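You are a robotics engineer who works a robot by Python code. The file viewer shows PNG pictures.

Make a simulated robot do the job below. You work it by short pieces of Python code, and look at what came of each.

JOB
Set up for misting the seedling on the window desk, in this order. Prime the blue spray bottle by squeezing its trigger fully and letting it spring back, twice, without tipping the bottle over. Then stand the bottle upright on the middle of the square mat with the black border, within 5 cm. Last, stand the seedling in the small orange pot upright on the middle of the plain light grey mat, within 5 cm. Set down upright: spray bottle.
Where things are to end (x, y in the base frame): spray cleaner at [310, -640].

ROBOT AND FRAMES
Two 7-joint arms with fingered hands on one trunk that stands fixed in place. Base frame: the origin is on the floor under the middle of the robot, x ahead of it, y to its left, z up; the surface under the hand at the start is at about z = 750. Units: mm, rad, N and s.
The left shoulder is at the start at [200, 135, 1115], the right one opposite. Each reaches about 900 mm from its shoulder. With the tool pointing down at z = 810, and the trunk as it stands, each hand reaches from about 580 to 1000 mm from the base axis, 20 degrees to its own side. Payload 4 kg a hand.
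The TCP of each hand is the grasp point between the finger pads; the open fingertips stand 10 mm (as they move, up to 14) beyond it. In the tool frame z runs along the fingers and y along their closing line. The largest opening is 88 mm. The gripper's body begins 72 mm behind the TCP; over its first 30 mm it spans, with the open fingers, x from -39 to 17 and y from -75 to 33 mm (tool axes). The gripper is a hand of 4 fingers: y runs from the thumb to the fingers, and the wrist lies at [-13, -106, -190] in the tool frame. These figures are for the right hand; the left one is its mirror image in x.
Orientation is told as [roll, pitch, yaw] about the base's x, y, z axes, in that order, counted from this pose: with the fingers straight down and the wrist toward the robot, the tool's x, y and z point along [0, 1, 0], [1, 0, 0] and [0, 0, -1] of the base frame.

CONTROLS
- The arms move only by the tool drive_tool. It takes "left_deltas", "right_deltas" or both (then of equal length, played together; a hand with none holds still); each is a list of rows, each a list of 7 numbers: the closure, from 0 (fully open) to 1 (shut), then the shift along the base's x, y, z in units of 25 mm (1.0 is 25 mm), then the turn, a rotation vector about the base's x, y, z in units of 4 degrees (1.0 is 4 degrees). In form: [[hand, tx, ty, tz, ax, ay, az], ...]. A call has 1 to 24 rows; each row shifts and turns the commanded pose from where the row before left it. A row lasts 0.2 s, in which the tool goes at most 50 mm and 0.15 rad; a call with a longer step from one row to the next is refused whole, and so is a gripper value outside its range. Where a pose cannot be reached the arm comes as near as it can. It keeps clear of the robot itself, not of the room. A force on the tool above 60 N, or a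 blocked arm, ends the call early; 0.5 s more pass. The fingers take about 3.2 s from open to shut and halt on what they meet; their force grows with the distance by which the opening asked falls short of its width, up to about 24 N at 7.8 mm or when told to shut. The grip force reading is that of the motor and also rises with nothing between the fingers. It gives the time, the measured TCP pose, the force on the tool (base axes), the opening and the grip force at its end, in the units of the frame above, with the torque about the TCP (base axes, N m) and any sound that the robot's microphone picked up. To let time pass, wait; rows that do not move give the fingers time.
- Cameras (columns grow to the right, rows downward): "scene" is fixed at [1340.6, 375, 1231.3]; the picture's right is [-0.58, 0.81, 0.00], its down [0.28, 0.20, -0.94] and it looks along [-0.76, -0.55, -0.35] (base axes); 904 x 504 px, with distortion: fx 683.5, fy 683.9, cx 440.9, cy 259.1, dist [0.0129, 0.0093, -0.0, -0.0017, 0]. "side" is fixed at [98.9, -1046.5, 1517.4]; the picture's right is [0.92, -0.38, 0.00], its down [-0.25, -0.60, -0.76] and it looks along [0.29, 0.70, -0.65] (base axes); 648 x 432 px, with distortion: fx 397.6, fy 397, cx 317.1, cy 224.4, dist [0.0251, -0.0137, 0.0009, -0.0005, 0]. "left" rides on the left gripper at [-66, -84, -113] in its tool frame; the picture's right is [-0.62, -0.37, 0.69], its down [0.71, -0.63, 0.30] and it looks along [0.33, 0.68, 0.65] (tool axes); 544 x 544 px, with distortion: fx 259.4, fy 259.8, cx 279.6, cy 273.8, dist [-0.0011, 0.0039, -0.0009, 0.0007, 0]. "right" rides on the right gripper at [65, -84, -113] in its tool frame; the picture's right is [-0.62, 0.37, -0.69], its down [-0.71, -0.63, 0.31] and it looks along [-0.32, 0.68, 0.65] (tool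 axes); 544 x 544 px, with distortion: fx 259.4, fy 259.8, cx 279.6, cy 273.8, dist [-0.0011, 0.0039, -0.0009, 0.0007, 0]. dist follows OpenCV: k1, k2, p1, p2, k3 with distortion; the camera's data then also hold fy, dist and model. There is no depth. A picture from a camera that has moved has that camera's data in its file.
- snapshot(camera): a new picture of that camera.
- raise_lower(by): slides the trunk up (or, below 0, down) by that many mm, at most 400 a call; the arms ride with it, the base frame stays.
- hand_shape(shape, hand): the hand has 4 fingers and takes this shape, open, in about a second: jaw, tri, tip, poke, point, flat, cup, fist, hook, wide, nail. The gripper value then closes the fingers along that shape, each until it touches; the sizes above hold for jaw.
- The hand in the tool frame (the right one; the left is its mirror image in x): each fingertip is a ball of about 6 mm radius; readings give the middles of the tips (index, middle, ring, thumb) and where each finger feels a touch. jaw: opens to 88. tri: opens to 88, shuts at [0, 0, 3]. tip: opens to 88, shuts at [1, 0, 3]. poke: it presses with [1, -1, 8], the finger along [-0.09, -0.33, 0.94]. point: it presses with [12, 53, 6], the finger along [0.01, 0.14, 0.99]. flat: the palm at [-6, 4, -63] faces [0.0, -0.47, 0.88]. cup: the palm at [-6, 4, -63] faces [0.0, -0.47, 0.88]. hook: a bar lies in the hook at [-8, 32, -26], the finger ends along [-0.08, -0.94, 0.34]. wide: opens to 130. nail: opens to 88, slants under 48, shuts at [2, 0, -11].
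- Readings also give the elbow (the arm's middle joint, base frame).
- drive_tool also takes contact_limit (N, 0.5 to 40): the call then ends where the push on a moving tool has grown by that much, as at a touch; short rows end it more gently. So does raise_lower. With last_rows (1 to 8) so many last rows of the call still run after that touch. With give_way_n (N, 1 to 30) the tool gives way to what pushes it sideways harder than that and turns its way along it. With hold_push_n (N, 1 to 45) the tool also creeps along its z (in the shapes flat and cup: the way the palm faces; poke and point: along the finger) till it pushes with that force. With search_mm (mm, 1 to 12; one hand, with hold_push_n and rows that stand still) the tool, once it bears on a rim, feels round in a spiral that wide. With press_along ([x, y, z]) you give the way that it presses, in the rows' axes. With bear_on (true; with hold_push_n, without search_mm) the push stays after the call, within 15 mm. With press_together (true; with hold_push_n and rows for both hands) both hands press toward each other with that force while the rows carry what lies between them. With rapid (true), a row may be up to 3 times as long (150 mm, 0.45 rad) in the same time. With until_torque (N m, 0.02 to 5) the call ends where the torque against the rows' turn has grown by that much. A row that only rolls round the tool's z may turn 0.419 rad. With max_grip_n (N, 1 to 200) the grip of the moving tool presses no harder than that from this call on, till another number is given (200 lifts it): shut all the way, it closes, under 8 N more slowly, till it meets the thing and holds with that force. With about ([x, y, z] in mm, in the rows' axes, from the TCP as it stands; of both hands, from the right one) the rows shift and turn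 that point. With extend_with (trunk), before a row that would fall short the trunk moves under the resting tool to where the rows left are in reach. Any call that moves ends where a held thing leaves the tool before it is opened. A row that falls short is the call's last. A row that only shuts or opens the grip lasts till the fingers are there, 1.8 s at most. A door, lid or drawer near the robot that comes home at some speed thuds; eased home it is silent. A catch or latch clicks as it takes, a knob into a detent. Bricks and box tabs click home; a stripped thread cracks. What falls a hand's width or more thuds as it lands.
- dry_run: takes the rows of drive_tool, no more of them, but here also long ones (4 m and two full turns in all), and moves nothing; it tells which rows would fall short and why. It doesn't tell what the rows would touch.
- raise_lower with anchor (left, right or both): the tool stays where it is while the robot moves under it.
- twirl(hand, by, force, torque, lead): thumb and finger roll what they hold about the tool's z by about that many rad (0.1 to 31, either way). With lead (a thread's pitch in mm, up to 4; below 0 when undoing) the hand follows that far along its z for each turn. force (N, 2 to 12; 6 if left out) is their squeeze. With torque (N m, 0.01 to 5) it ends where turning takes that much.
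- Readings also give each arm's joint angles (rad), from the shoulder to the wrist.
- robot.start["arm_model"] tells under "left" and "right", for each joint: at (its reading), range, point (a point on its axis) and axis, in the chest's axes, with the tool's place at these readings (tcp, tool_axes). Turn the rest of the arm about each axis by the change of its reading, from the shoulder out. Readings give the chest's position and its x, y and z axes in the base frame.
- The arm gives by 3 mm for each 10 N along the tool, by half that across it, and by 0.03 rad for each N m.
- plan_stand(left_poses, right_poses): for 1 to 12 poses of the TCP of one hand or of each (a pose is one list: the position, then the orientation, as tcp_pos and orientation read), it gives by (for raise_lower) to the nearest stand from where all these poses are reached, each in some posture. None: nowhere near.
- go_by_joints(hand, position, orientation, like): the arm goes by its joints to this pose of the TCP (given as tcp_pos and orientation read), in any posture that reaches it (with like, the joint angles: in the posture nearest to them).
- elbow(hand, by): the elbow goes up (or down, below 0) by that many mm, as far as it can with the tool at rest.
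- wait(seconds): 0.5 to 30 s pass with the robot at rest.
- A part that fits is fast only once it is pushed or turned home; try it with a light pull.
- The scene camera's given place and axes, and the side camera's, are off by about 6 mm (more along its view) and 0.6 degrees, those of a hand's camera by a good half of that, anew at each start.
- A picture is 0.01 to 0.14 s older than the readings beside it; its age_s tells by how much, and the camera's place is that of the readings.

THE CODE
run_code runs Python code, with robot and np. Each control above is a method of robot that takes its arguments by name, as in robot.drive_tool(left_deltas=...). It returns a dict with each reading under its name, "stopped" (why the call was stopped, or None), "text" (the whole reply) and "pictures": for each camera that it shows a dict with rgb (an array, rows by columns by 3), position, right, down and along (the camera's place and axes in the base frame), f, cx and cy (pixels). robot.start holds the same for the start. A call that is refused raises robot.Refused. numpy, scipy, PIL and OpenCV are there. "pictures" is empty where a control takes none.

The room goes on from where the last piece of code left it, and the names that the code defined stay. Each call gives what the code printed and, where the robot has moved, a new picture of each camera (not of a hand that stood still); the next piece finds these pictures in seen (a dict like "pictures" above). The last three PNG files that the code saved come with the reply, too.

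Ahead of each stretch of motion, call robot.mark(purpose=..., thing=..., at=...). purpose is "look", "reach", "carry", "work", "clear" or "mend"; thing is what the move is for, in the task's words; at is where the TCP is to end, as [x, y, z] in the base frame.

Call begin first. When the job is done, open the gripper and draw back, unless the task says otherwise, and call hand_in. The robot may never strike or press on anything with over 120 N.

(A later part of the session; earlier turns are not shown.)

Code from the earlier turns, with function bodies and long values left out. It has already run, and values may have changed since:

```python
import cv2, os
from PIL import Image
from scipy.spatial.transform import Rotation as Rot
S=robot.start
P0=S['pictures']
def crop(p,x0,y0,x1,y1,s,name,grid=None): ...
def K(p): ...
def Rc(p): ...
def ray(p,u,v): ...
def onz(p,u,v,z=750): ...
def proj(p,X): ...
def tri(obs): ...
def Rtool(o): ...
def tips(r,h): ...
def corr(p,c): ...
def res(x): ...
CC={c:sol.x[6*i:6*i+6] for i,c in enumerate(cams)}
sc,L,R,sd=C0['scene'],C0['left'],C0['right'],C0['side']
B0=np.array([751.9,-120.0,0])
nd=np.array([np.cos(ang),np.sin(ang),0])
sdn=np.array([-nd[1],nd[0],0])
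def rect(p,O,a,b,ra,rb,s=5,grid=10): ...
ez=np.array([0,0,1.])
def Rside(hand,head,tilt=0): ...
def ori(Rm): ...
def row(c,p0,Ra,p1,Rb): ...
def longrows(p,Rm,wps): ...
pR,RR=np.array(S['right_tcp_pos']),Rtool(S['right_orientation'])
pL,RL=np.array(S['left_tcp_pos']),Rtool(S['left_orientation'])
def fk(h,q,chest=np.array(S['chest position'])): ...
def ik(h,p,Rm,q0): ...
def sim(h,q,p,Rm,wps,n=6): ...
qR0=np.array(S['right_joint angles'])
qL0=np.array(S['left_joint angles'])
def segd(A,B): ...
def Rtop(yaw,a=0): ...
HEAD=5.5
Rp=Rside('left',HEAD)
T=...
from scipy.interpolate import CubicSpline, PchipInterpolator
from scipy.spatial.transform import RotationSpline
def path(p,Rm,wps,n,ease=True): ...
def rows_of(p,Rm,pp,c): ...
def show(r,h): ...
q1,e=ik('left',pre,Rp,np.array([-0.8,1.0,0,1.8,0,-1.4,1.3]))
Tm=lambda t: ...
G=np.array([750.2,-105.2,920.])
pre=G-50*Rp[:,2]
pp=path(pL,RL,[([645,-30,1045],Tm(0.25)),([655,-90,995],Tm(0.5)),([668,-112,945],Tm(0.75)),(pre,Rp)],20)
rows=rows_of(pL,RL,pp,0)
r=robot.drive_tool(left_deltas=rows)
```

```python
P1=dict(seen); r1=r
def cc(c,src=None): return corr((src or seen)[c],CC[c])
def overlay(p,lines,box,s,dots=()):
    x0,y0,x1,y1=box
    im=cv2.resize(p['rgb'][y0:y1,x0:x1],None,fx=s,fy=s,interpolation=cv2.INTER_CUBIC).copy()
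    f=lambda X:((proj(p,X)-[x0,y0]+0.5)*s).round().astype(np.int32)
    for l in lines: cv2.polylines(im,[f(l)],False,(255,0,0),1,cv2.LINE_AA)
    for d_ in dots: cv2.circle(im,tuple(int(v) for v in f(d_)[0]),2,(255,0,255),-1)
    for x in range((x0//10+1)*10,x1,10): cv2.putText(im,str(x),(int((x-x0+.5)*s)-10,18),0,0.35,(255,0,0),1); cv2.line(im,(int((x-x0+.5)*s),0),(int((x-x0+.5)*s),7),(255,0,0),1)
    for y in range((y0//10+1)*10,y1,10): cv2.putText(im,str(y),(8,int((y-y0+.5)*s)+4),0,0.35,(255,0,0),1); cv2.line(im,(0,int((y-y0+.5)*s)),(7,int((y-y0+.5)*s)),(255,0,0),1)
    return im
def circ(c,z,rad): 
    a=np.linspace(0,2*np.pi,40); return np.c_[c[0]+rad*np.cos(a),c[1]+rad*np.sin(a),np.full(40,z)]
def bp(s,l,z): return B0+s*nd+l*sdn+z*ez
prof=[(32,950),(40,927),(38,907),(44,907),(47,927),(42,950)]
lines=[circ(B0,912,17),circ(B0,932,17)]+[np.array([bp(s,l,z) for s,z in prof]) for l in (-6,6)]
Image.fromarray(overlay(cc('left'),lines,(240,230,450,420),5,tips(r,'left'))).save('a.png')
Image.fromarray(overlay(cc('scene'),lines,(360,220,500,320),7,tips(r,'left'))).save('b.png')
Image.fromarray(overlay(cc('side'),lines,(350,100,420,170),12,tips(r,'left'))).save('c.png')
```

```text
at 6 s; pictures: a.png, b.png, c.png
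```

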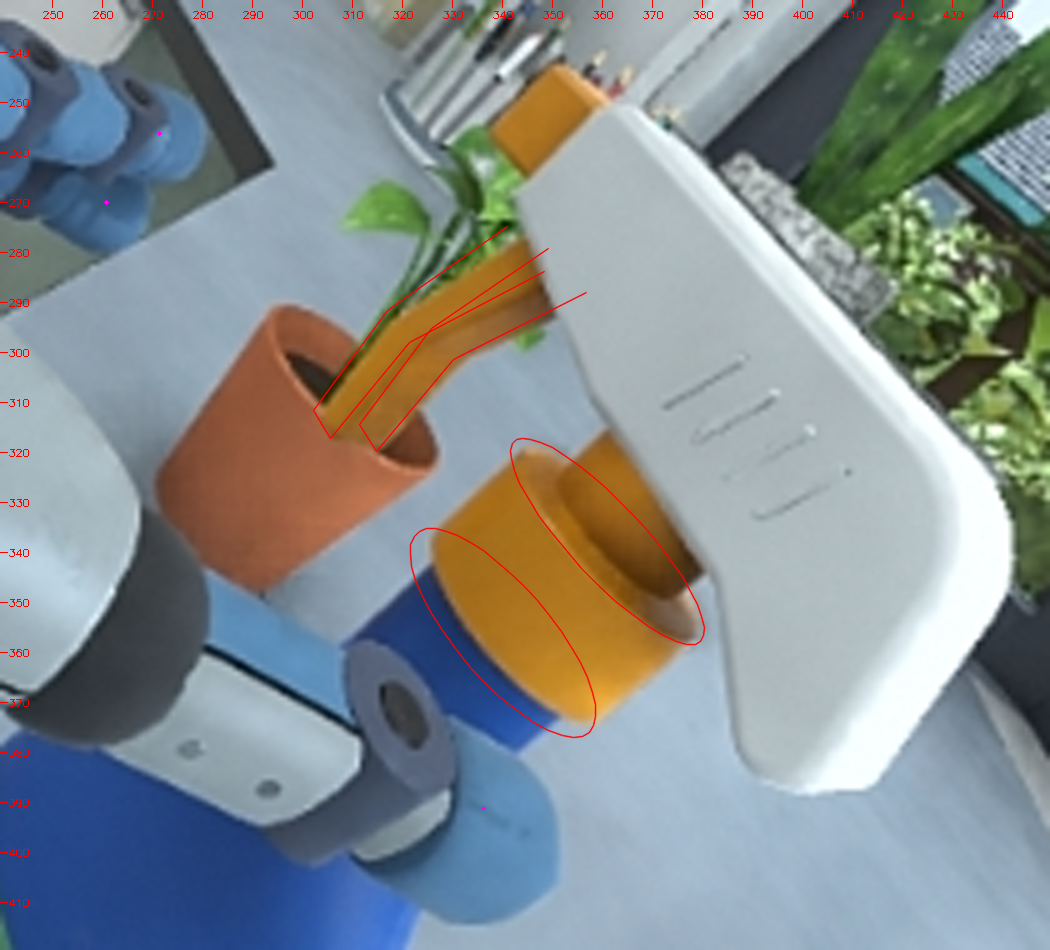

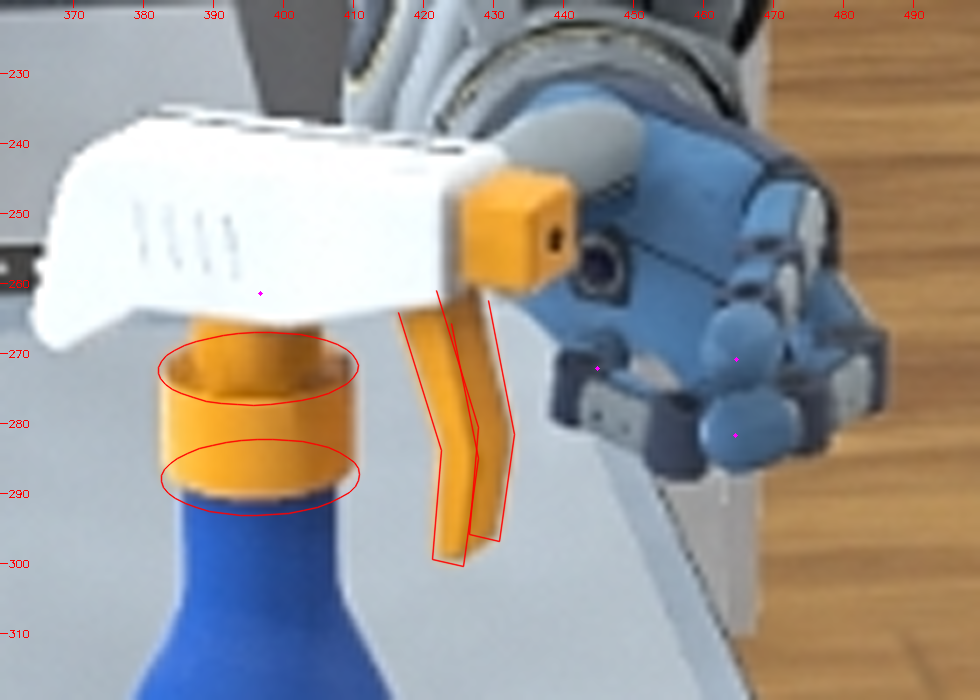

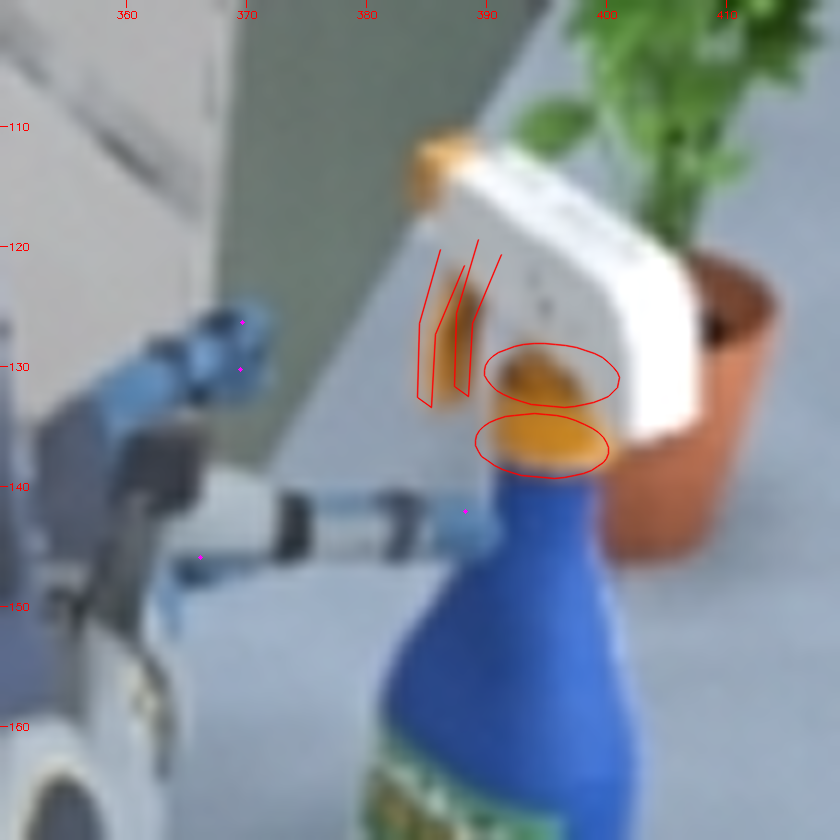

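```python
B0=np.array([753.2,-120.3,0])
def pose(r,h): return np.array(r[h+'_tcp_pos']),Rtool(r[h+'_orientation'])
G=np.array([750,-105.5,919.5])
p,Rm=pose(r,'left')
pp=path(p,Rp,[(G,Rp)],7)
r=robot.drive_tool(left_deltas=rows_of(p,Rp,pp,0.15)); show(r,'left')
def look(r,name='a.png'):
    ims=[]
    for c,box,s in (('left',(240,270,440,470),4),('scene',(360,220,460,320),8),('side',(365,100,415,150),16)):
        pic=robot.snapshot(camera=c)['pictures'][c]; last[c]=pic
        ims.append(overlay(corr(pic,CC[c]),lines,box,s,tips(r,'left')))
    Image.fromarray(np.hstack(ims[:2])).save(name); Image.fromarray(ims[2]).save('side_'+name)
last={}
lines=[circ(B0,914,16.3),circ(B0,932,16.3)]+[np.array([bp(s,l,z) for s,z in prof]) for l in (-6,6)]
look(r)
```

```text
rows 7 max step 9.715680440515444 1.146226664335605e-16
stopped None t 7.6
   left_tcp_pos [752.3, -107.0, 916.7]
   left_orientation [-1.568, -0.005, 1.67]
   left_contact_force [-0.4, 0.5, -1.3]
   left_moment [0.02, 0.0, 0.02]
   left_width 74.1
   left_finger_force 0.0
   left_shape tri
   left_fingertips [[-6.4, 43.3, 2.3], [6.8, 42.5, 3.2], [21.7, -6.1, -45.5], [-0.3, -44.3, 3.5]]
   left_joint angles [-0.644, 1.292, 0.201, 1.442, 1.375, -1.691, 1.129]
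   left_elbow [482.5, -91.0, 1178.6]
   left joints allow a turn about the tool's z of [2.793, -2.967]
at 8 s; pictures: scene, left, side, a.png, side_a.png
```

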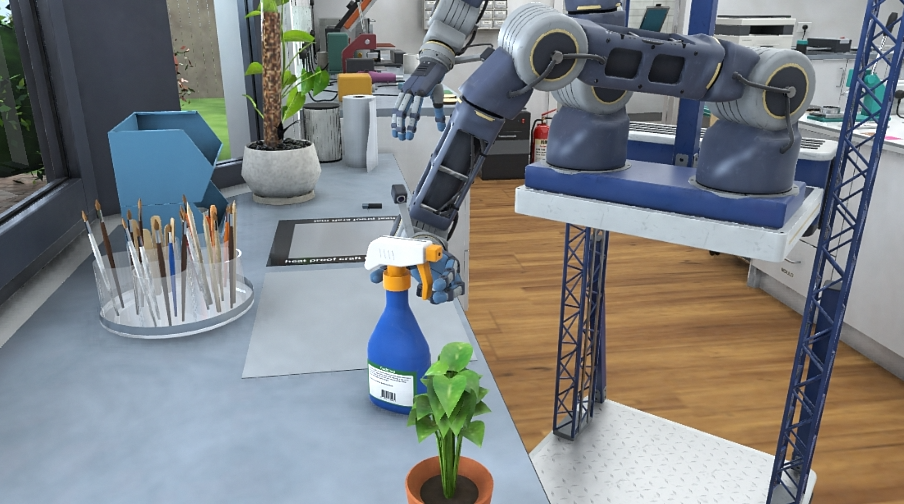

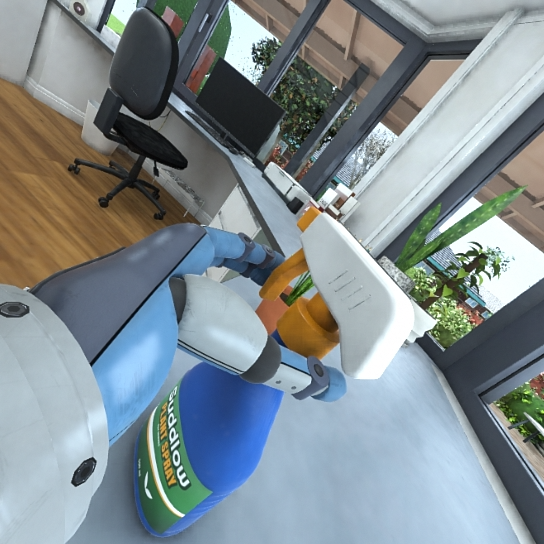

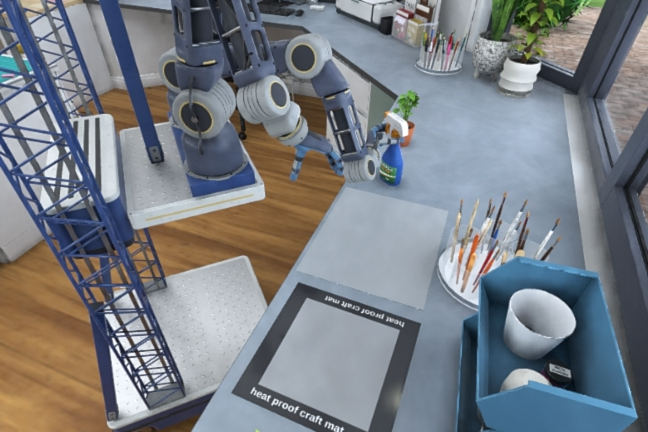

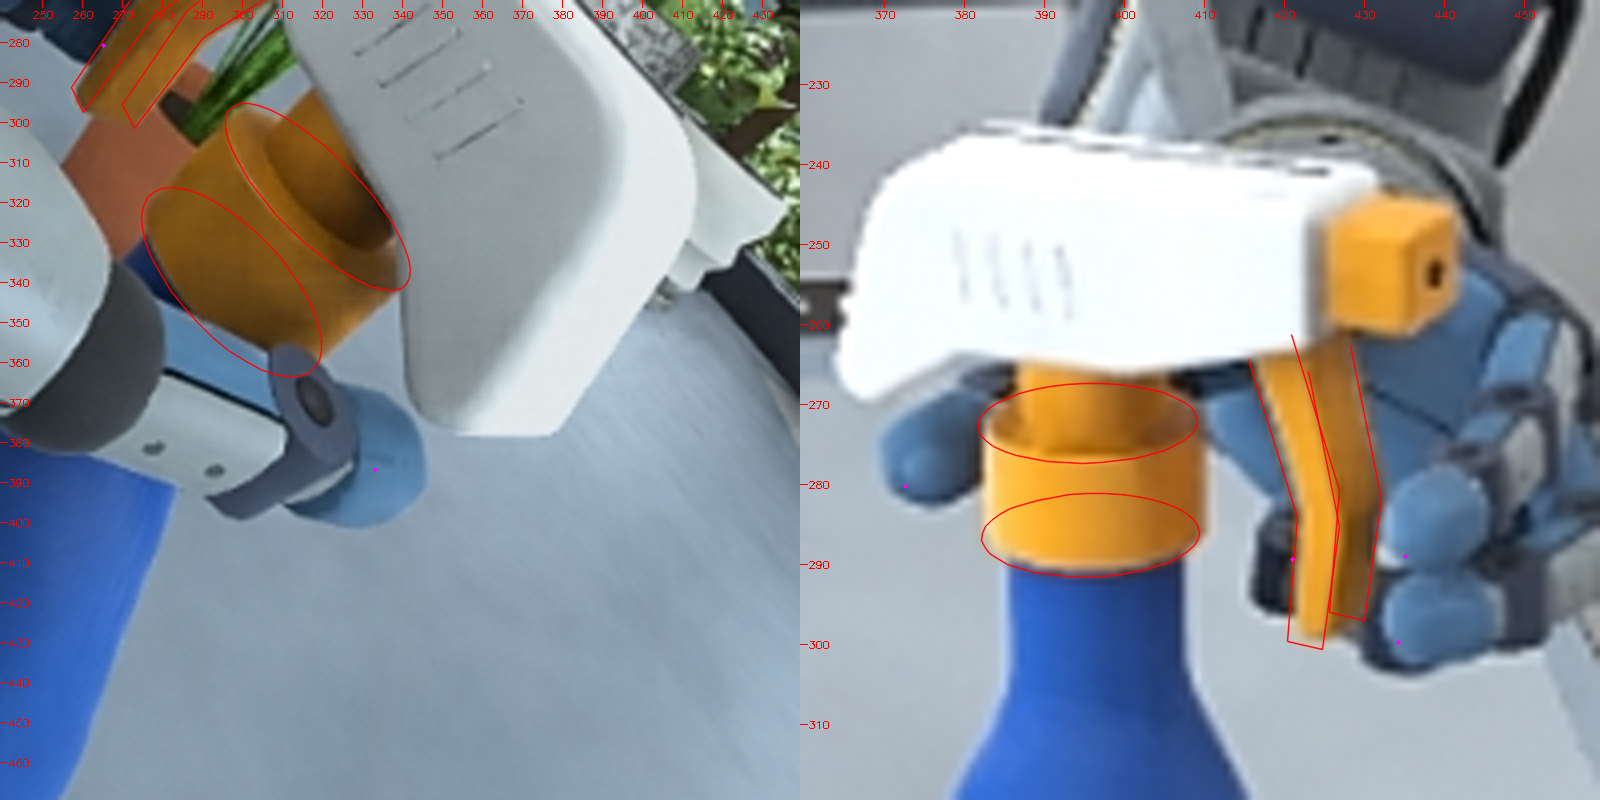

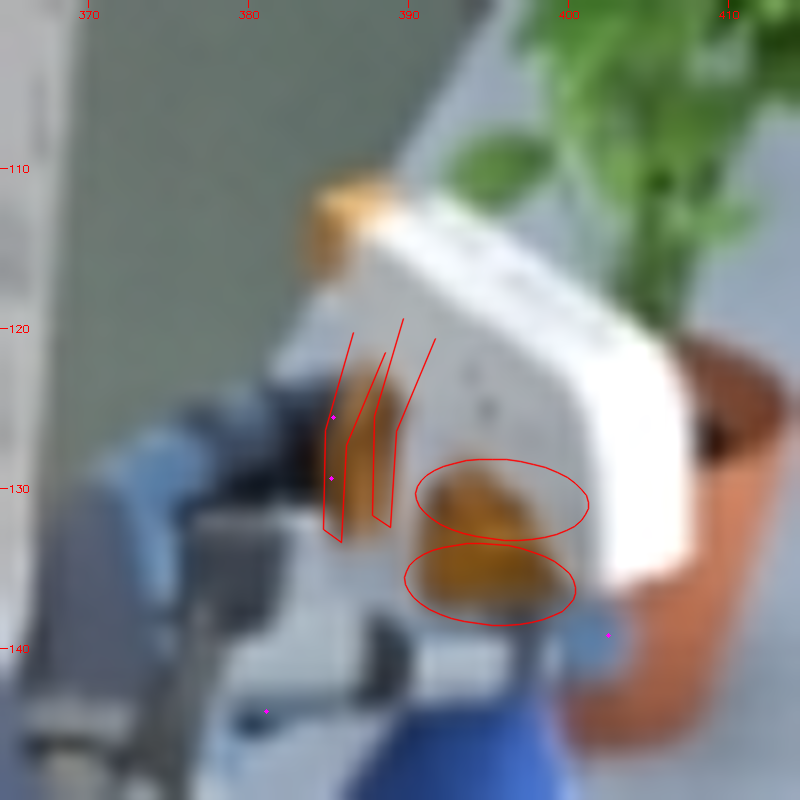

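```python
s_=robot.snapshot(camera='left'); print(s_['text']); 
for nm,pic,rr in (('start',P0['left'],S),('pre seen',P1['left'],r1),('pre reply',r1['pictures']['left'],r1),('now reply',r['pictures']['left'],r),('now',s_['pictures']['left'],r)):
    p,Rm=pose(rr,'left'); print(nm,pic['position'],Rm.T@(pic['position']-p))
T=tips(r,'left'); print(np.c_[(T-B0)@nd,(T-B0)@sdn,T[:,2]])
Ln=cc('left',last)
print('thumb',tri([(sc,374.3,277.5),(sd,401.7,139.3),(Ln,332,385)]),T[3])
print('index',onz(sc,439,284,924),onz(sc,439,284,926),T[0]); print('middle',onz(sc,438.5,296.7,910),onz(sc,438.5,296.7,912),T[1])
print('collar top centre',tri([(sc,396.3,272.3),(cc('left',P1),361.5,338.5),(Ln,318.5,318.5),(L,442.3,149.5),(R,223.7,40.8)]))
print('trigger tip',tri([(sc,426,298),(cc('left',P1),309.3,315.3),(Ln,266,295.5),(L,422.5,195),(R,193.8,28.5)]))
Image.fromarray(overlay(Ln,[],(200,210,360,410),5,T)).save('a.png')
```

```text
taken
Traceback (most recent call last):
  File "code15", line 3, in <module>
    for nm,pic,rr in (('start',P0['left'],S),('pre seen',P1['left'],r1),('pre reply',r1['pictures']['left'],r1),('now reply',r['pictures']['left'],r),('now',s_['pictures']['left'],r)):
                                                                                     ~~~~~~~~~~~~~~^^^^^^^^
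KeyError: 'left'
at 8 s; pictures: none, as the robot has not moved
```

```python
for nm,pic,rr in (('start',P0['left'],S),('pre seen',P1['left'],r1),('now',s_['pictures']['left'],r)):
    p,Rm=pose(rr,'left'); print(nm,pic['position'],Rm.T@(pic['position']-p),Rm.T@pic['along'])
T=tips(r,'left'); print(np.c_[(T-B0)@nd,(T-B0)@sdn,T[:,2]])
Ln=cc('left',last)
print('thumb',tri([(sc,374.3,277.5),(sd,401.7,139.3),(Ln,332,385)]),T[3])
print('index',onz(sc,439,284,924),onz(sc,439,284,926),T[0]); print('middle',onz(sc,438.5,296.7,910),onz(sc,438.5,296.7,912),T[1])
print('collar top centre',tri([(sc,396.3,272.3),(cc('left',P1),361.5,338.5),(Ln,318.5,318.5),(L,442.3,149.5),(R,223.7,40.8)]))
print('trigger tip',tri([(sc,426,298),(cc('left',P1),309.3,315.3),(Ln,266,295.5),(L,422.5,195),(R,193.8,28.5)]))
Image.fromarray(overlay(Ln,[],(200,210,360,410),5,T)).save('a.png')
```

```text
start [ 546.7  -12.  1192.7] [ -66.316  -84.093 -113.032] [0.325 0.685 0.653]
pre seen [ 594.7 -204.6  987.9] [ -65.14   -85.258 -113.009] [0.328 0.682 0.654]
now [ 646.6 -201.3  983.5] [ -66.896  -83.033 -114.707] [0.327 0.682 0.654]
[[ 56.546  -3.545 923.31 ]
 [ 55.8    -4.398 910.104]
 [  7.974  45.03  895.097]
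 [-31.03   -3.481 916.769]]
thumb (array([ 756. , -152. ,  918.6]), [[-0.2, 0.1], [-0.1, -0.2], [-0.3, 1.1]]) [ 760.171 -150.736  916.769]
index [736.66  -68.111 924.   ] [740.589 -65.242 926.   ] [750.321 -63.716 923.31 ]
middle [741.086 -65.62  910.   ] [744.815 -62.892 912.   ] [751.253 -64.361 910.104]
collar top centre (array([ 752. , -120.7,  931.4]), [[-0.5, 0.1], [-0.8, -0.6], [-1.3, -0.6], [-0.1, -0.4], [0.4, 0.2]])
trigger tip (array([747.3, -79.6, 907. ]), [[-0.2, -0.0], [-0.7, 0.6], [-2.2, 0.3], [-0.5, -0.8], [0.4, -0.9]])
at 8 s; pictures: a.png
```

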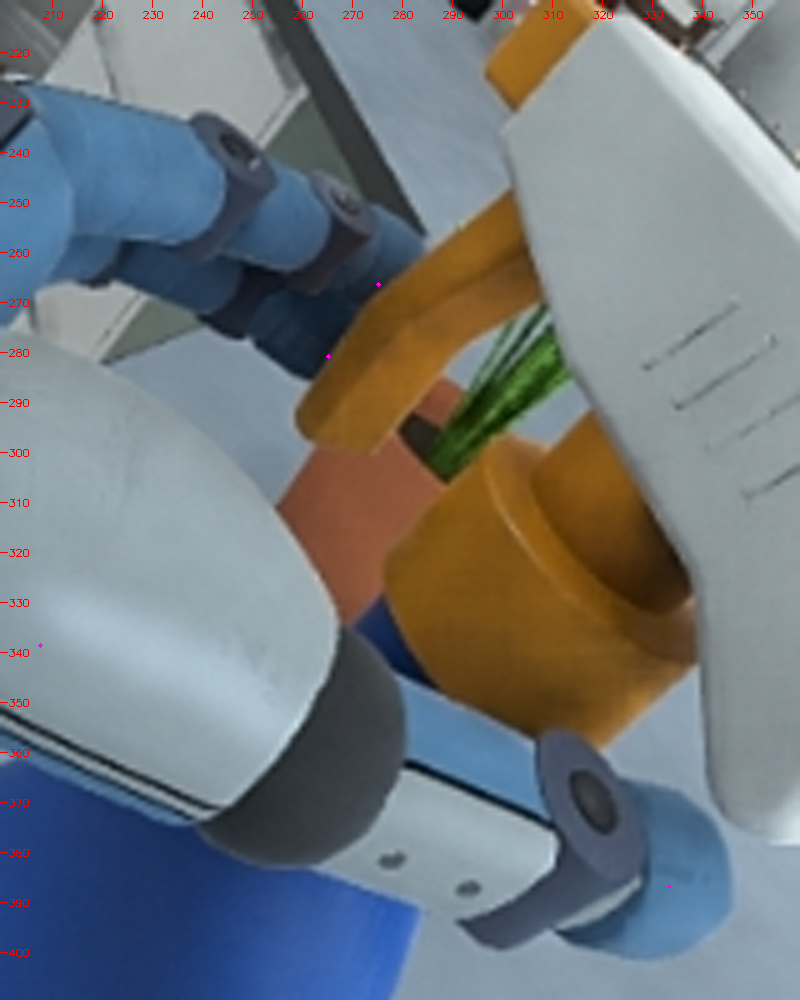

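```python
B0=np.array([752.2,-120.5,0])
lines=[circ(B0,914,16.3),circ(B0,932,16.3)]+[np.array([bp(s,l,z) for s,z in prof]) for l in (-6,6)]
def frow(w,ds=0,dz=0,dl=0): return [1-w/88]+list((ds*nd+dz*ez+dl*sdn)/25)+[0,0,0]
def look(r,name='a.png'):
    ims=[]
    for c,box,s in (('left',(220,210,420,410),4),('scene',(360,220,460,320),8)):
        pic=robot.snapshot(camera=c)['pictures'][c]; last[c]=pic
        ims.append(overlay(corr(pic,CC[c]),lines,box,s,tips(r,'left')))
    Image.fromarray(np.hstack(ims)).save(name)
robot.mark(purpose='work',thing='trigger of the blue spray bottle',at=[751.5,-113,919.5])
r=robot.drive_tool(left_deltas=[frow(70,1,2.5,0.7),frow(66,0.5),frow(62),frow(58,-1),frow(54,-1.5),frow(54)]); show(r,'left'); look(r)
```

```text
stopped None t 9.7
   left_tcp_pos [749.3, -107.8, 920.7]
   left_orientation [-1.57, -0.003, 1.67]
   left_contact_force [0.5, 1.4, 3.6]
   left_moment [0.03, 0.01, 0.0]
   left_width 51.5
   left_finger_force 1.7
   left_shape tri
   left_fingertips [[-8.2, 34.1, 3.0], [7.1, 30.1, 4.0], [21.5, -4.2, -55.0], [-0.3, -31.8, 3.3]]
   left_touch [[-8.5, 29.7, 3.8], [6.4, 27.1, 4.3], None, [0.1, -28.5, 3.2]]
   left_joint angles [-0.646, 1.285, 0.202, 1.449, 1.377, -1.695, 1.129]
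   left_elbow [479.9, -86.4, 1180.7]
   left joints allow a turn about the tool's z of [2.618, -2.967]
   heard click
at 10 s; pictures: scene, left, side, a.png
```

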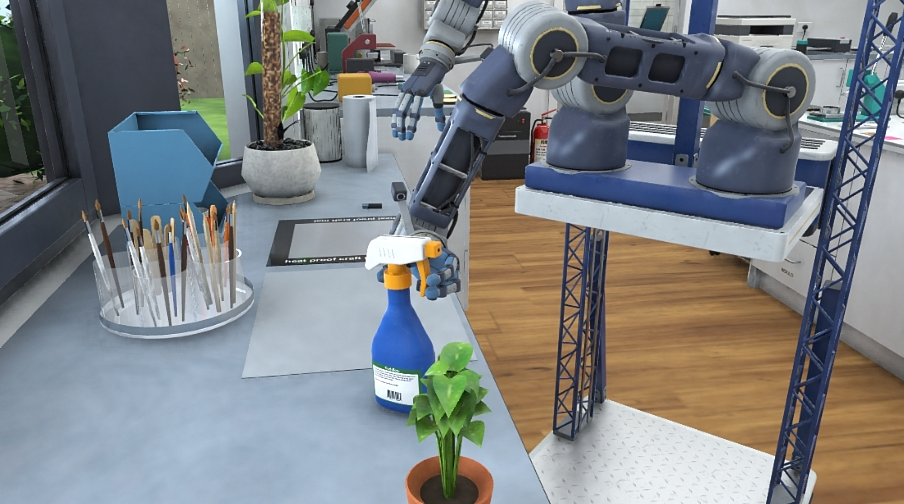

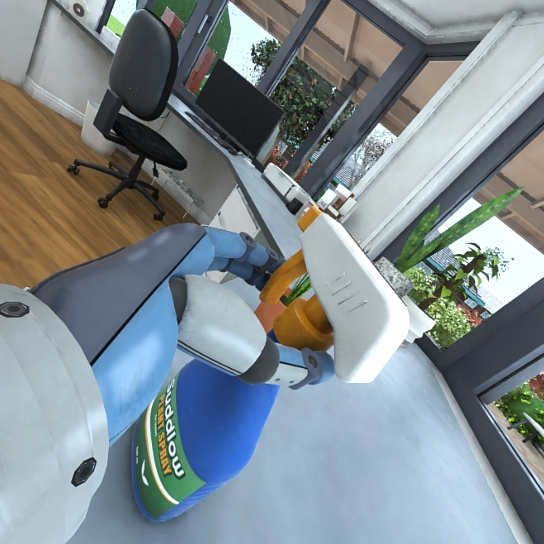

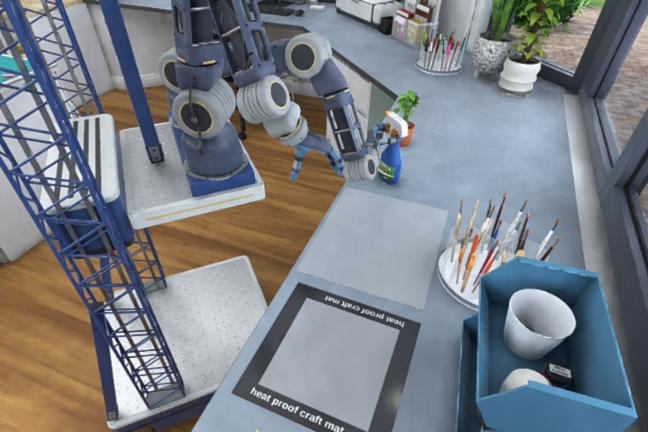

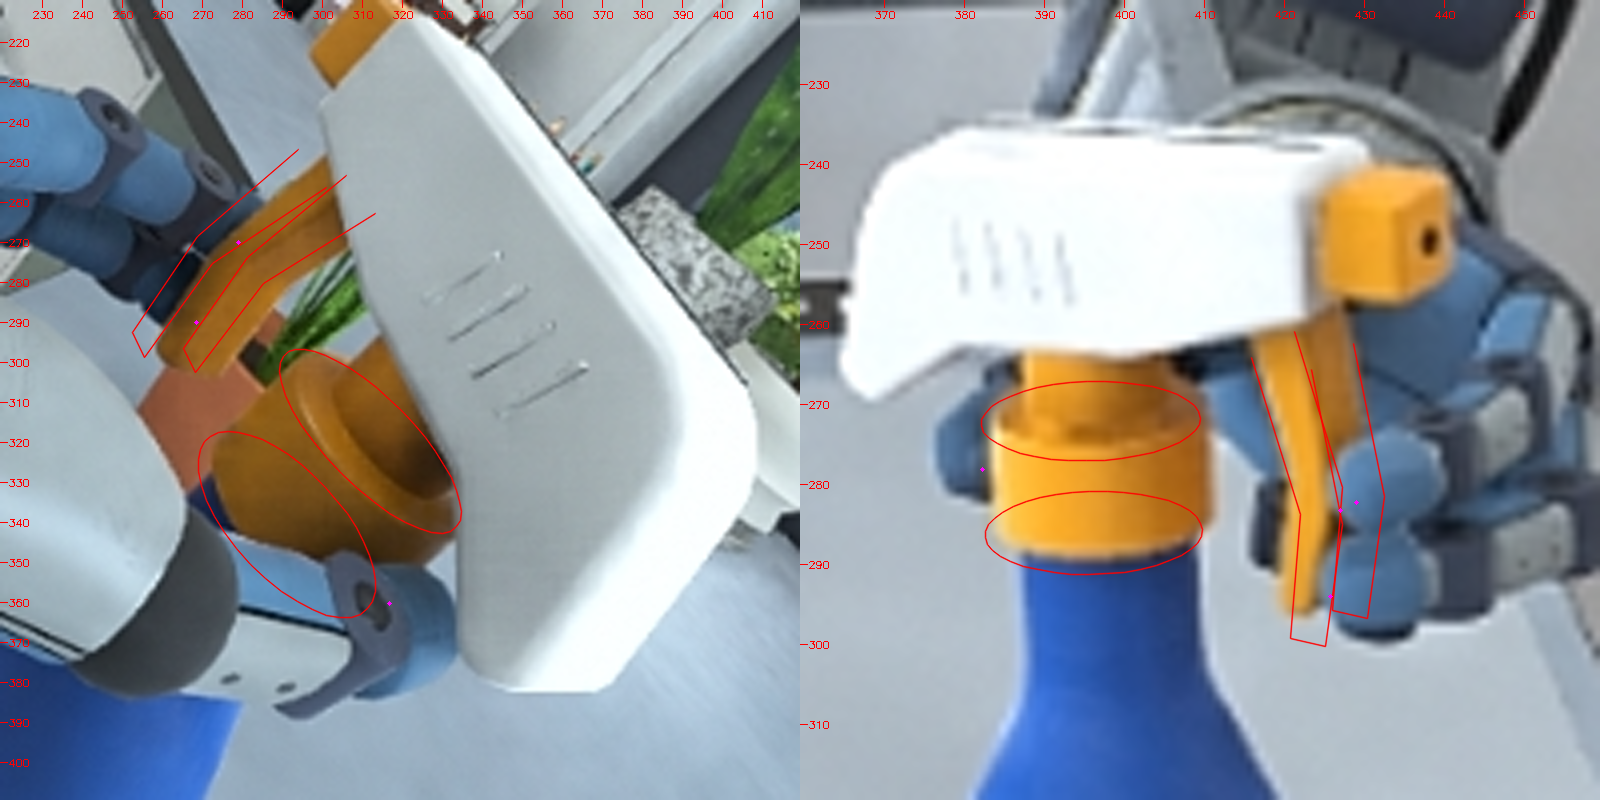

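```python
r=robot.drive_tool(left_deltas=[frow(50,-0.5),frow(46,-0.5),frow(46),frow(46)]); show(r,'left'); look(r)
```

```text
stopped None t 11.4
   left_tcp_pos [749.2, -108.0, 920.9]
   left_orientation [-1.57, -0.005, 1.668]
   left_contact_force [-0.6, 1.5, 1.9]
   left_mean force [-0.36, 0.93, 0.32]
   left_moment [-0.01, -0.03, -0.01]
   left_width 52.0
   left_finger_force 12.1
   left_shape tri
   left_fingertips [[-8.2, 34.1, 3.0], [8.7, 30.9, 3.7], [21.5, -4.2, -55.0], [-0.3, -31.8, 3.3]]
   left_touch [[-8.1, 29.4, 4.1], [6.7, 26.9, 3.8], None, [-0.5, -28.2, 3.7]]
   left_joint angles [-0.646, 1.285, 0.202, 1.445, 1.377, -1.695, 1.126]
   left_elbow [479.9, -86.4, 1180.7]
   right_mean force [-0.02, -0.12, 0.14]
   left joints allow a turn about the tool's z of [2.618, -2.967]
at 11 s; pictures: scene, left, side, a.png
```

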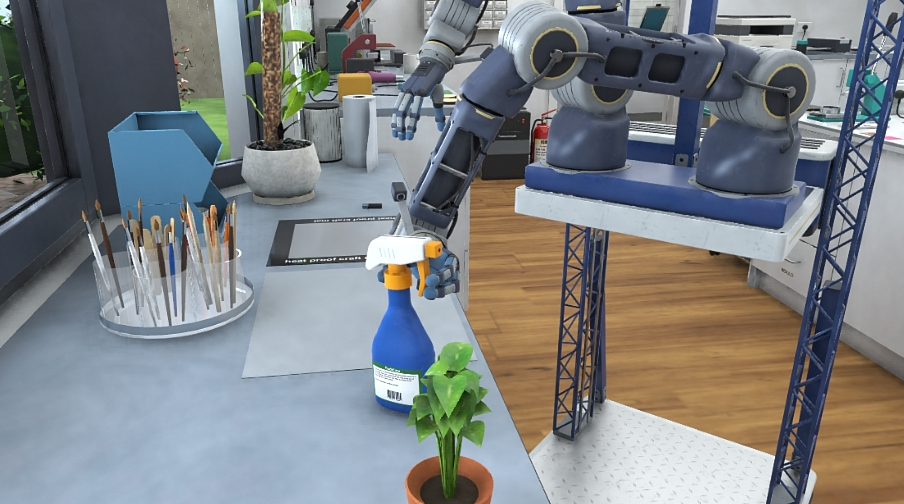

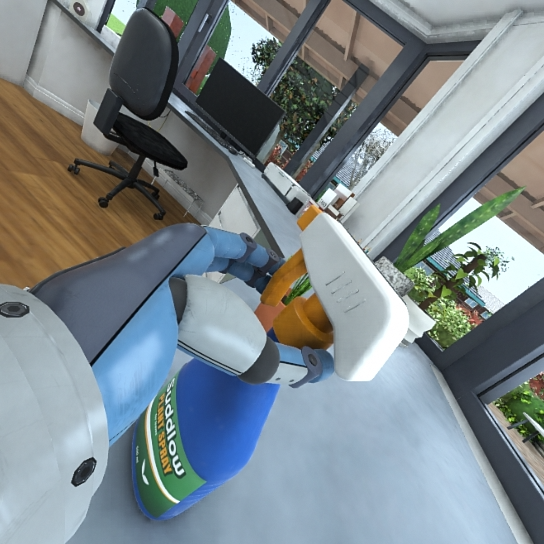

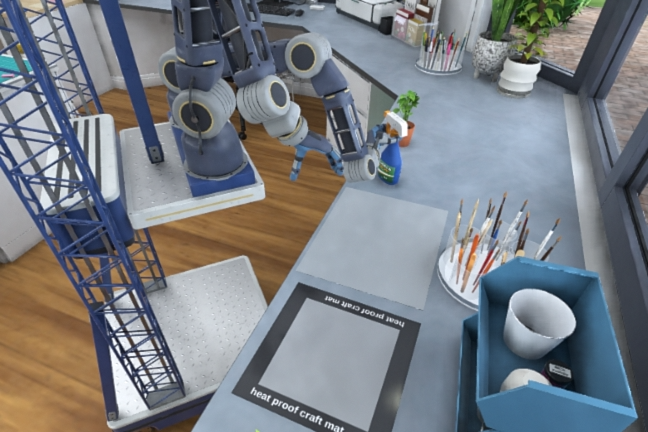

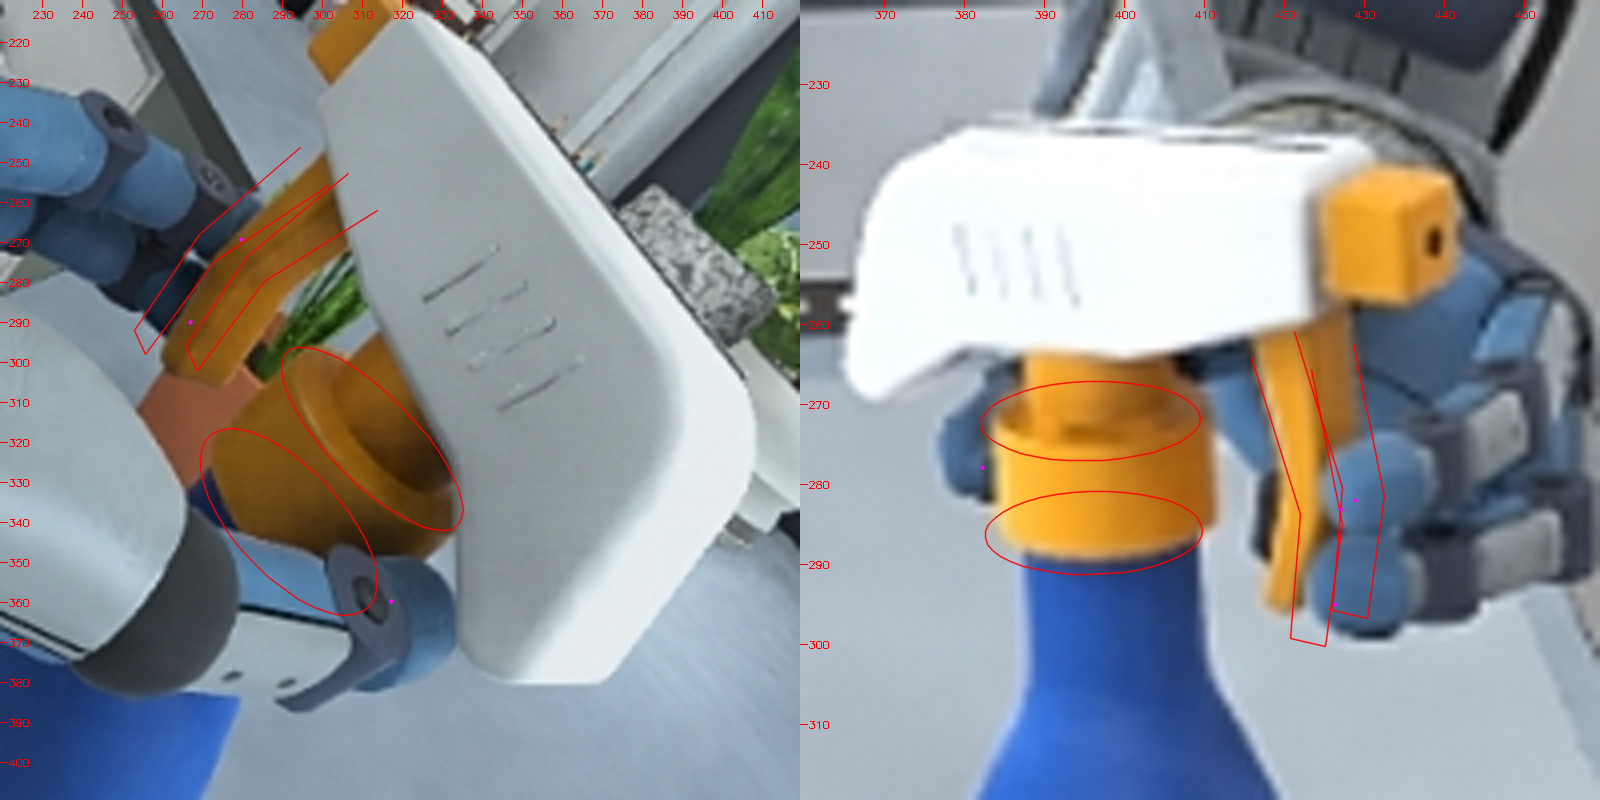

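```python
H=[dict(last)]
r=robot.drive_tool(left_deltas=[frow(42,-0.5),frow(38,-0.5),frow(38),frow(38)]); show(r,'left'); look(r); H.append(dict(last))
```

```text
stopped None t 12.7
   left_tcp_pos [750.1, -108.9, 920.5]
   left_orientation [-1.568, -0.002, 1.668]
   left_contact_force [0.6, -1.2, -0.1]
   left_mean force [0.11, -0.26, 0.29]
   left_moment [-0.09, 0.01, -0.01]
   left_width 44.0
   left_finger_force 17.1
   left_shape tri
   left_fingertips [[-6.7, 31.5, 3.1], [6.5, 27.1, 2.5], [21.5, -4.2, -55.0], [-0.2, -28.2, 3.1]]
   left_touch [[-7.4, 29.1, 4.6], [6.1, 23.8, 2.9], None, [0.1, -23.8, 4.0]]
   left_joint angles [-0.648, 1.286, 0.202, 1.442, 1.379, -1.693, 1.126]
   left_elbow [479.8, -85.9, 1182.8]
   right_mean force [-0.14, 0.07, -0.07]
   left joints allow a turn about the tool's z of [2.618, -2.967]
at 13 s; pictures: scene, left, side, a.png
```

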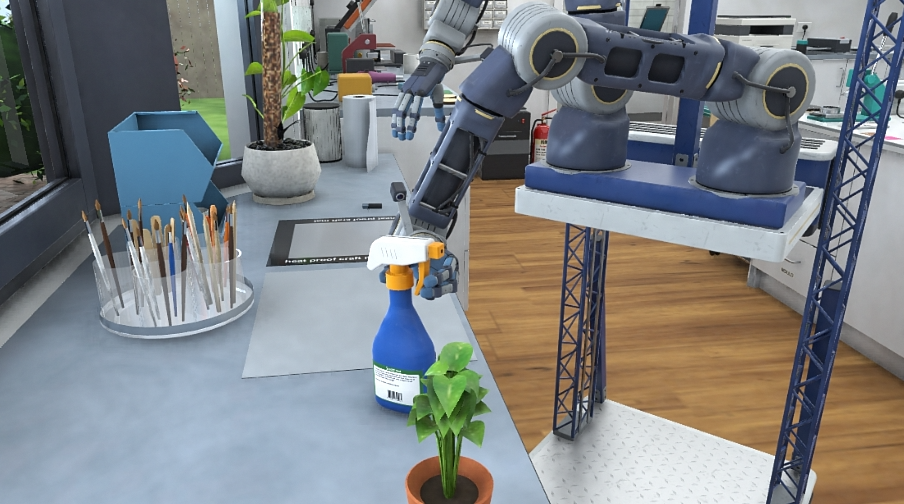

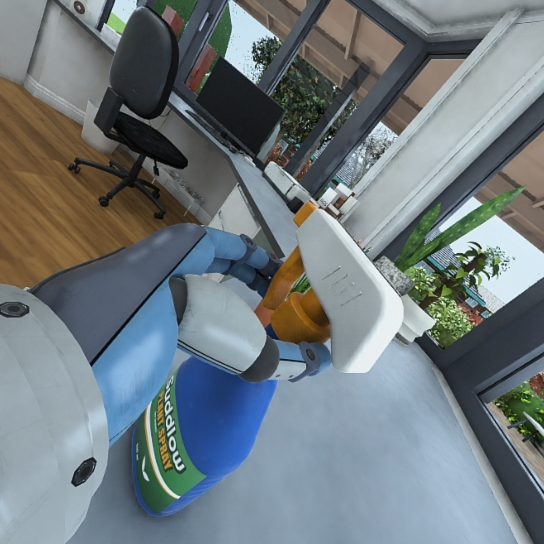

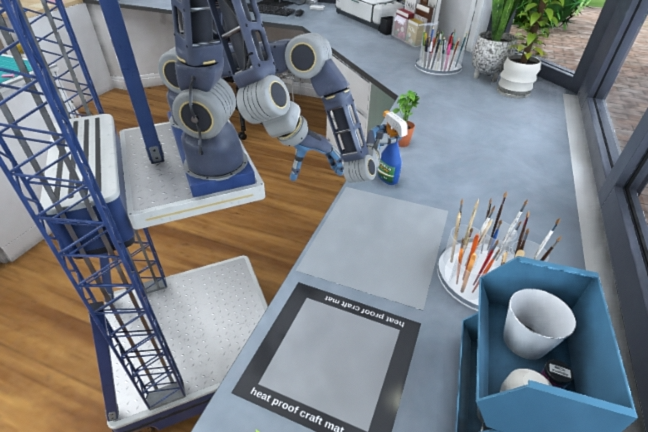

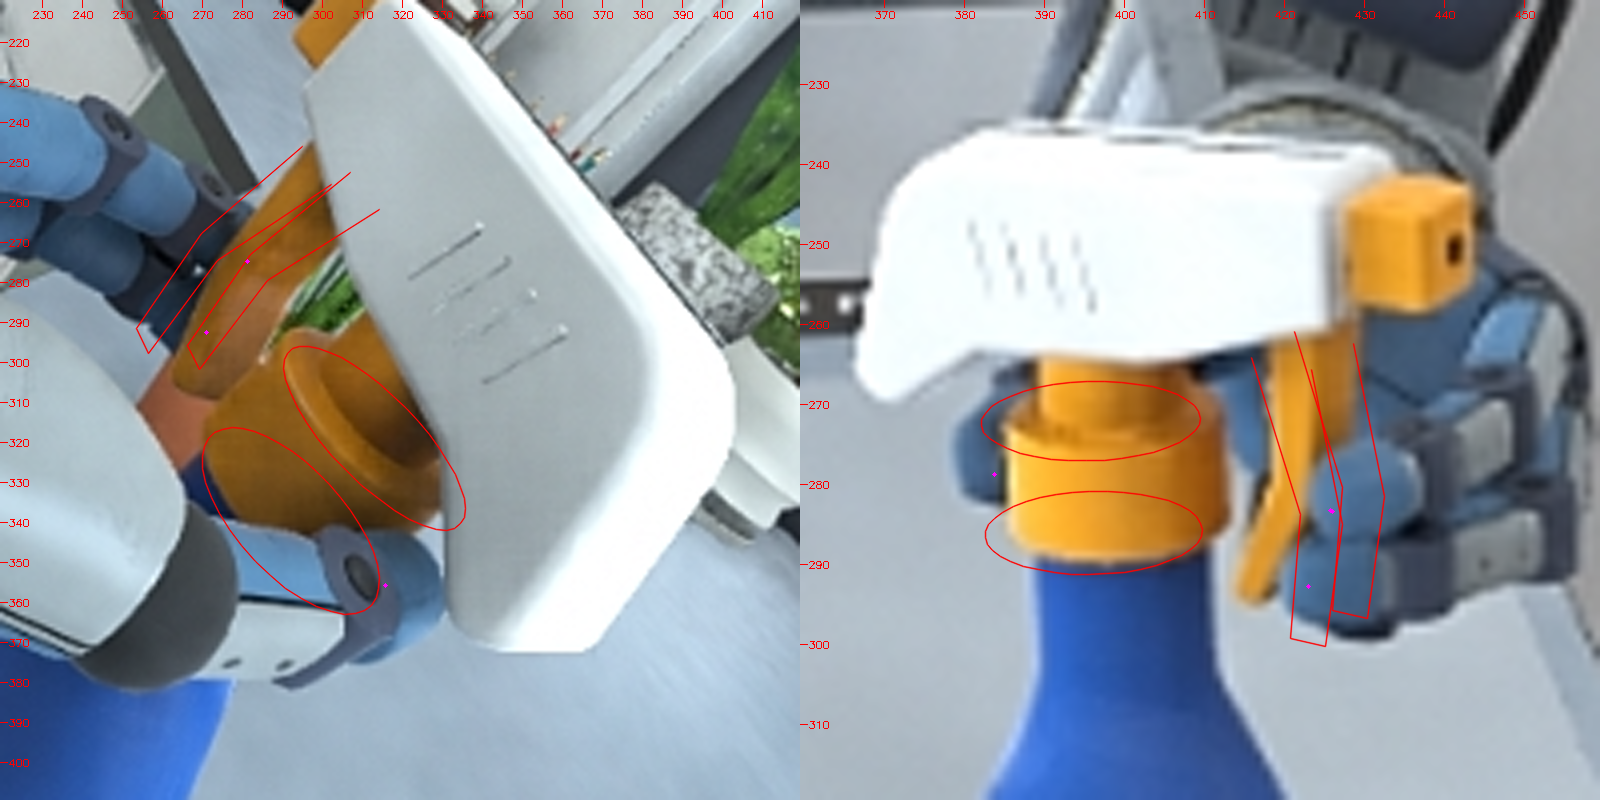

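```python
r=robot.drive_tool(left_deltas=[frow(34,-0.7),frow(30,-0.7),frow(30),frow(30)]); show(r,'left'); look(r); H.append(dict(last))
```

```text
stopped None t 13.8
   left_tcp_pos [749.6, -111.0, 920.4]
   left_orientation [-1.57, -0.002, 1.668]
   left_contact_force [0.2, 0.4, 0.5]
   left_mean force [0.04, -0.38, -0.4]
   left_moment [-0.06, 0.02, 0.01]
   left_width 40.0
   left_finger_force 24.3
   left_shape tri
   left_fingertips [[-6.7, 31.5, 3.1], [7.3, 26.0, 2.5], [21.5, -4.2, -55.0], [0.2, -26.5, 3.6]]
   left_touch [[-7.0, 29.5, 2.9], [5.4, 23.2, 3.4], None, [-0.5, -23.8, 2.7]]
   left_joint angles [-0.649, 1.29, 0.202, 1.435, 1.379, -1.695, 1.122]
   left_elbow [480.7, -85.2, 1180.4]
   right_mean force [0.13, -0.05, -0.22]
   left joints allow a turn about the tool's z of [2.618, -2.967]
at 14 s; pictures: scene, left, side, a.png
```

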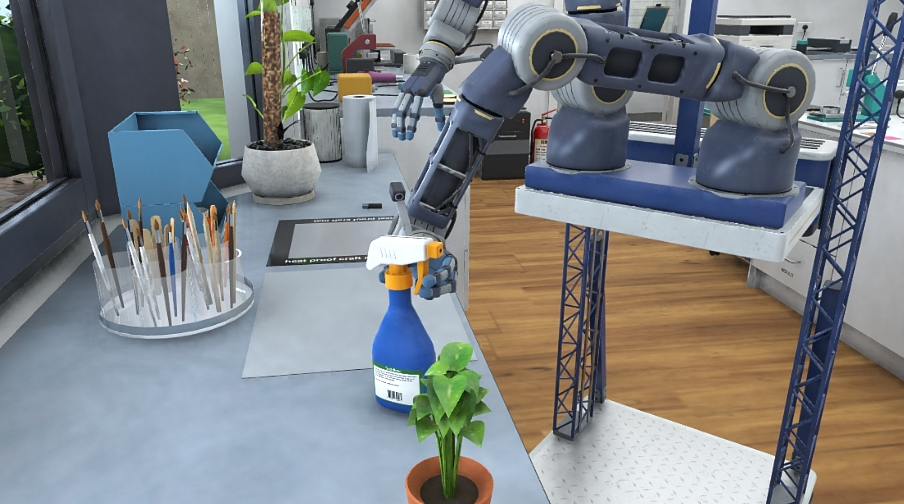

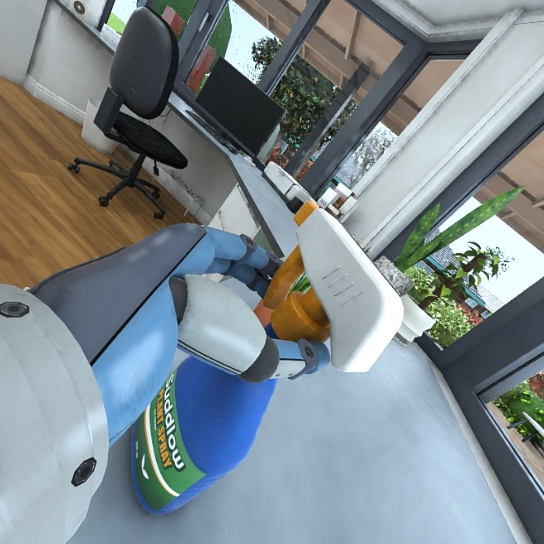

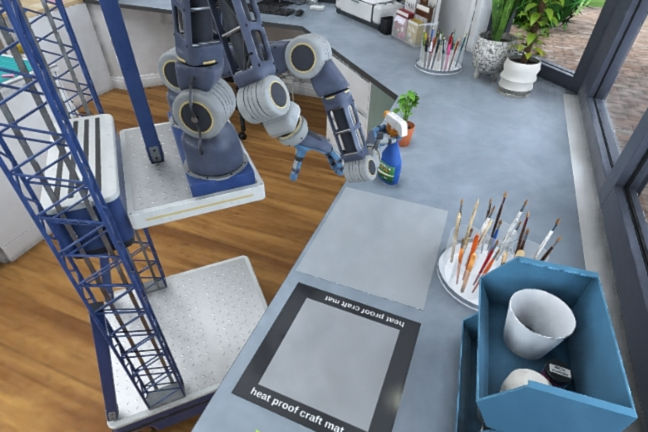

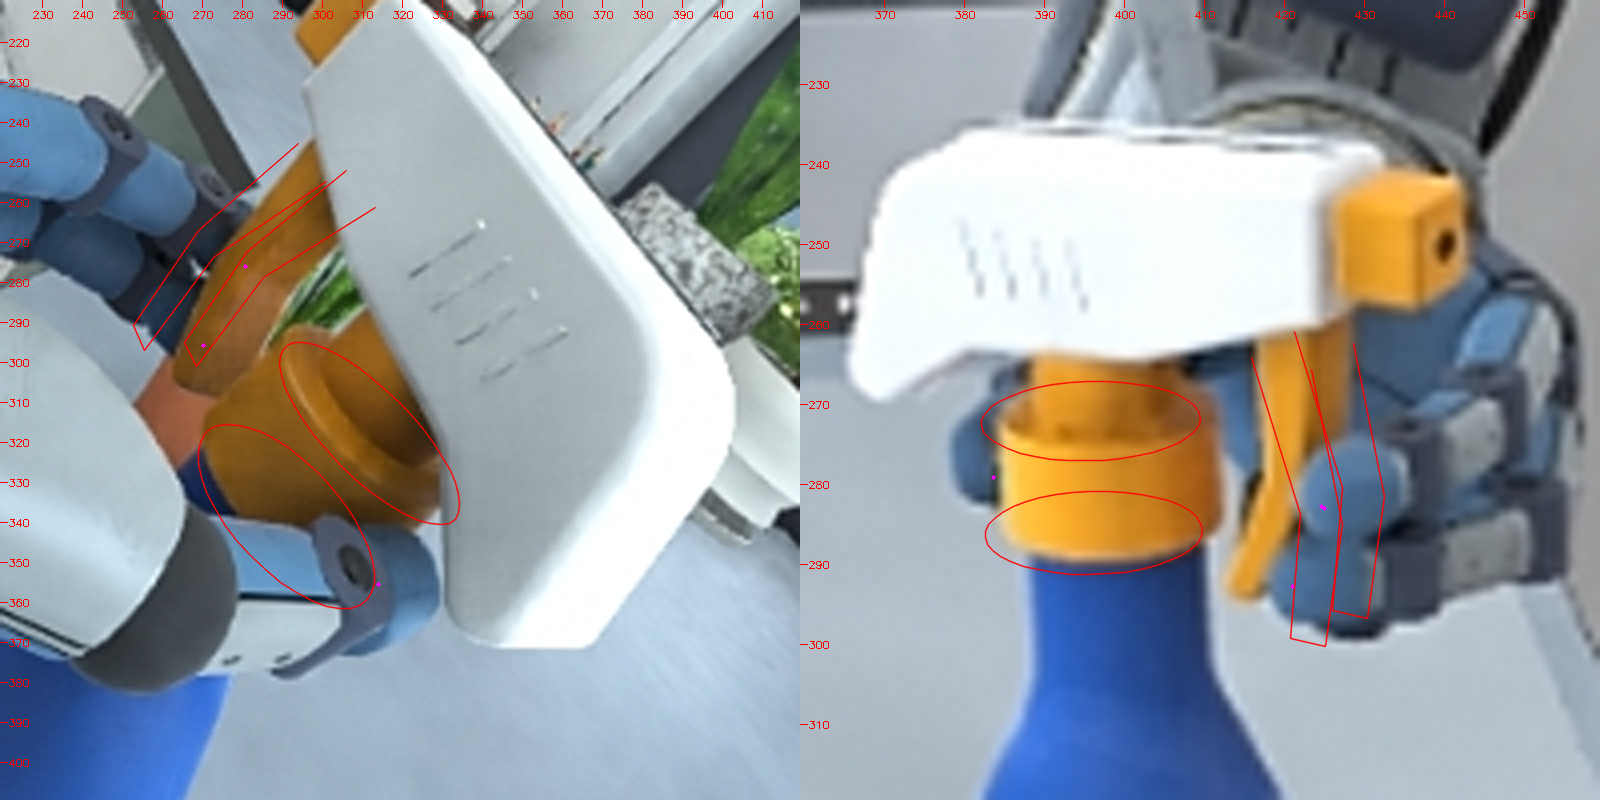

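```python
r=robot.drive_tool(left_deltas=[frow(36,2),frow(41,2),frow(46,2),frow(51,2),frow(56,2),frow(61,2),frow(66,1.5),frow(71,0.5),frow(71)]); show(r,'left'); look(r); H.append(dict(last))
```

```text
stopped None t 16.1
   left_tcp_pos [748.5, -97.6, 919.9]
   left_orientation [-1.568, -0.003, 1.668]
   left_contact_force [0.3, 0.5, 0.8]
   left_moment [0.03, 0.04, -0.01]
   left_width 70.3
   left_finger_force 0.0
   left_shape tri
   left_fingertips [[-6.7, 41.0, 3.2], [6.2, 41.3, 3.6], [21.4, -5.1, -47.2], [-0.1, -41.8, 1.7]]
   left_joint angles [-0.634, 1.272, 0.197, 1.485, 1.372, -1.688, 1.154]
   left_elbow [481.8, -82.6, 1185.0]
   left joints allow a turn about the tool's z of [2.793, -2.967]
at 16 s; pictures: scene, left, side, a.png
```

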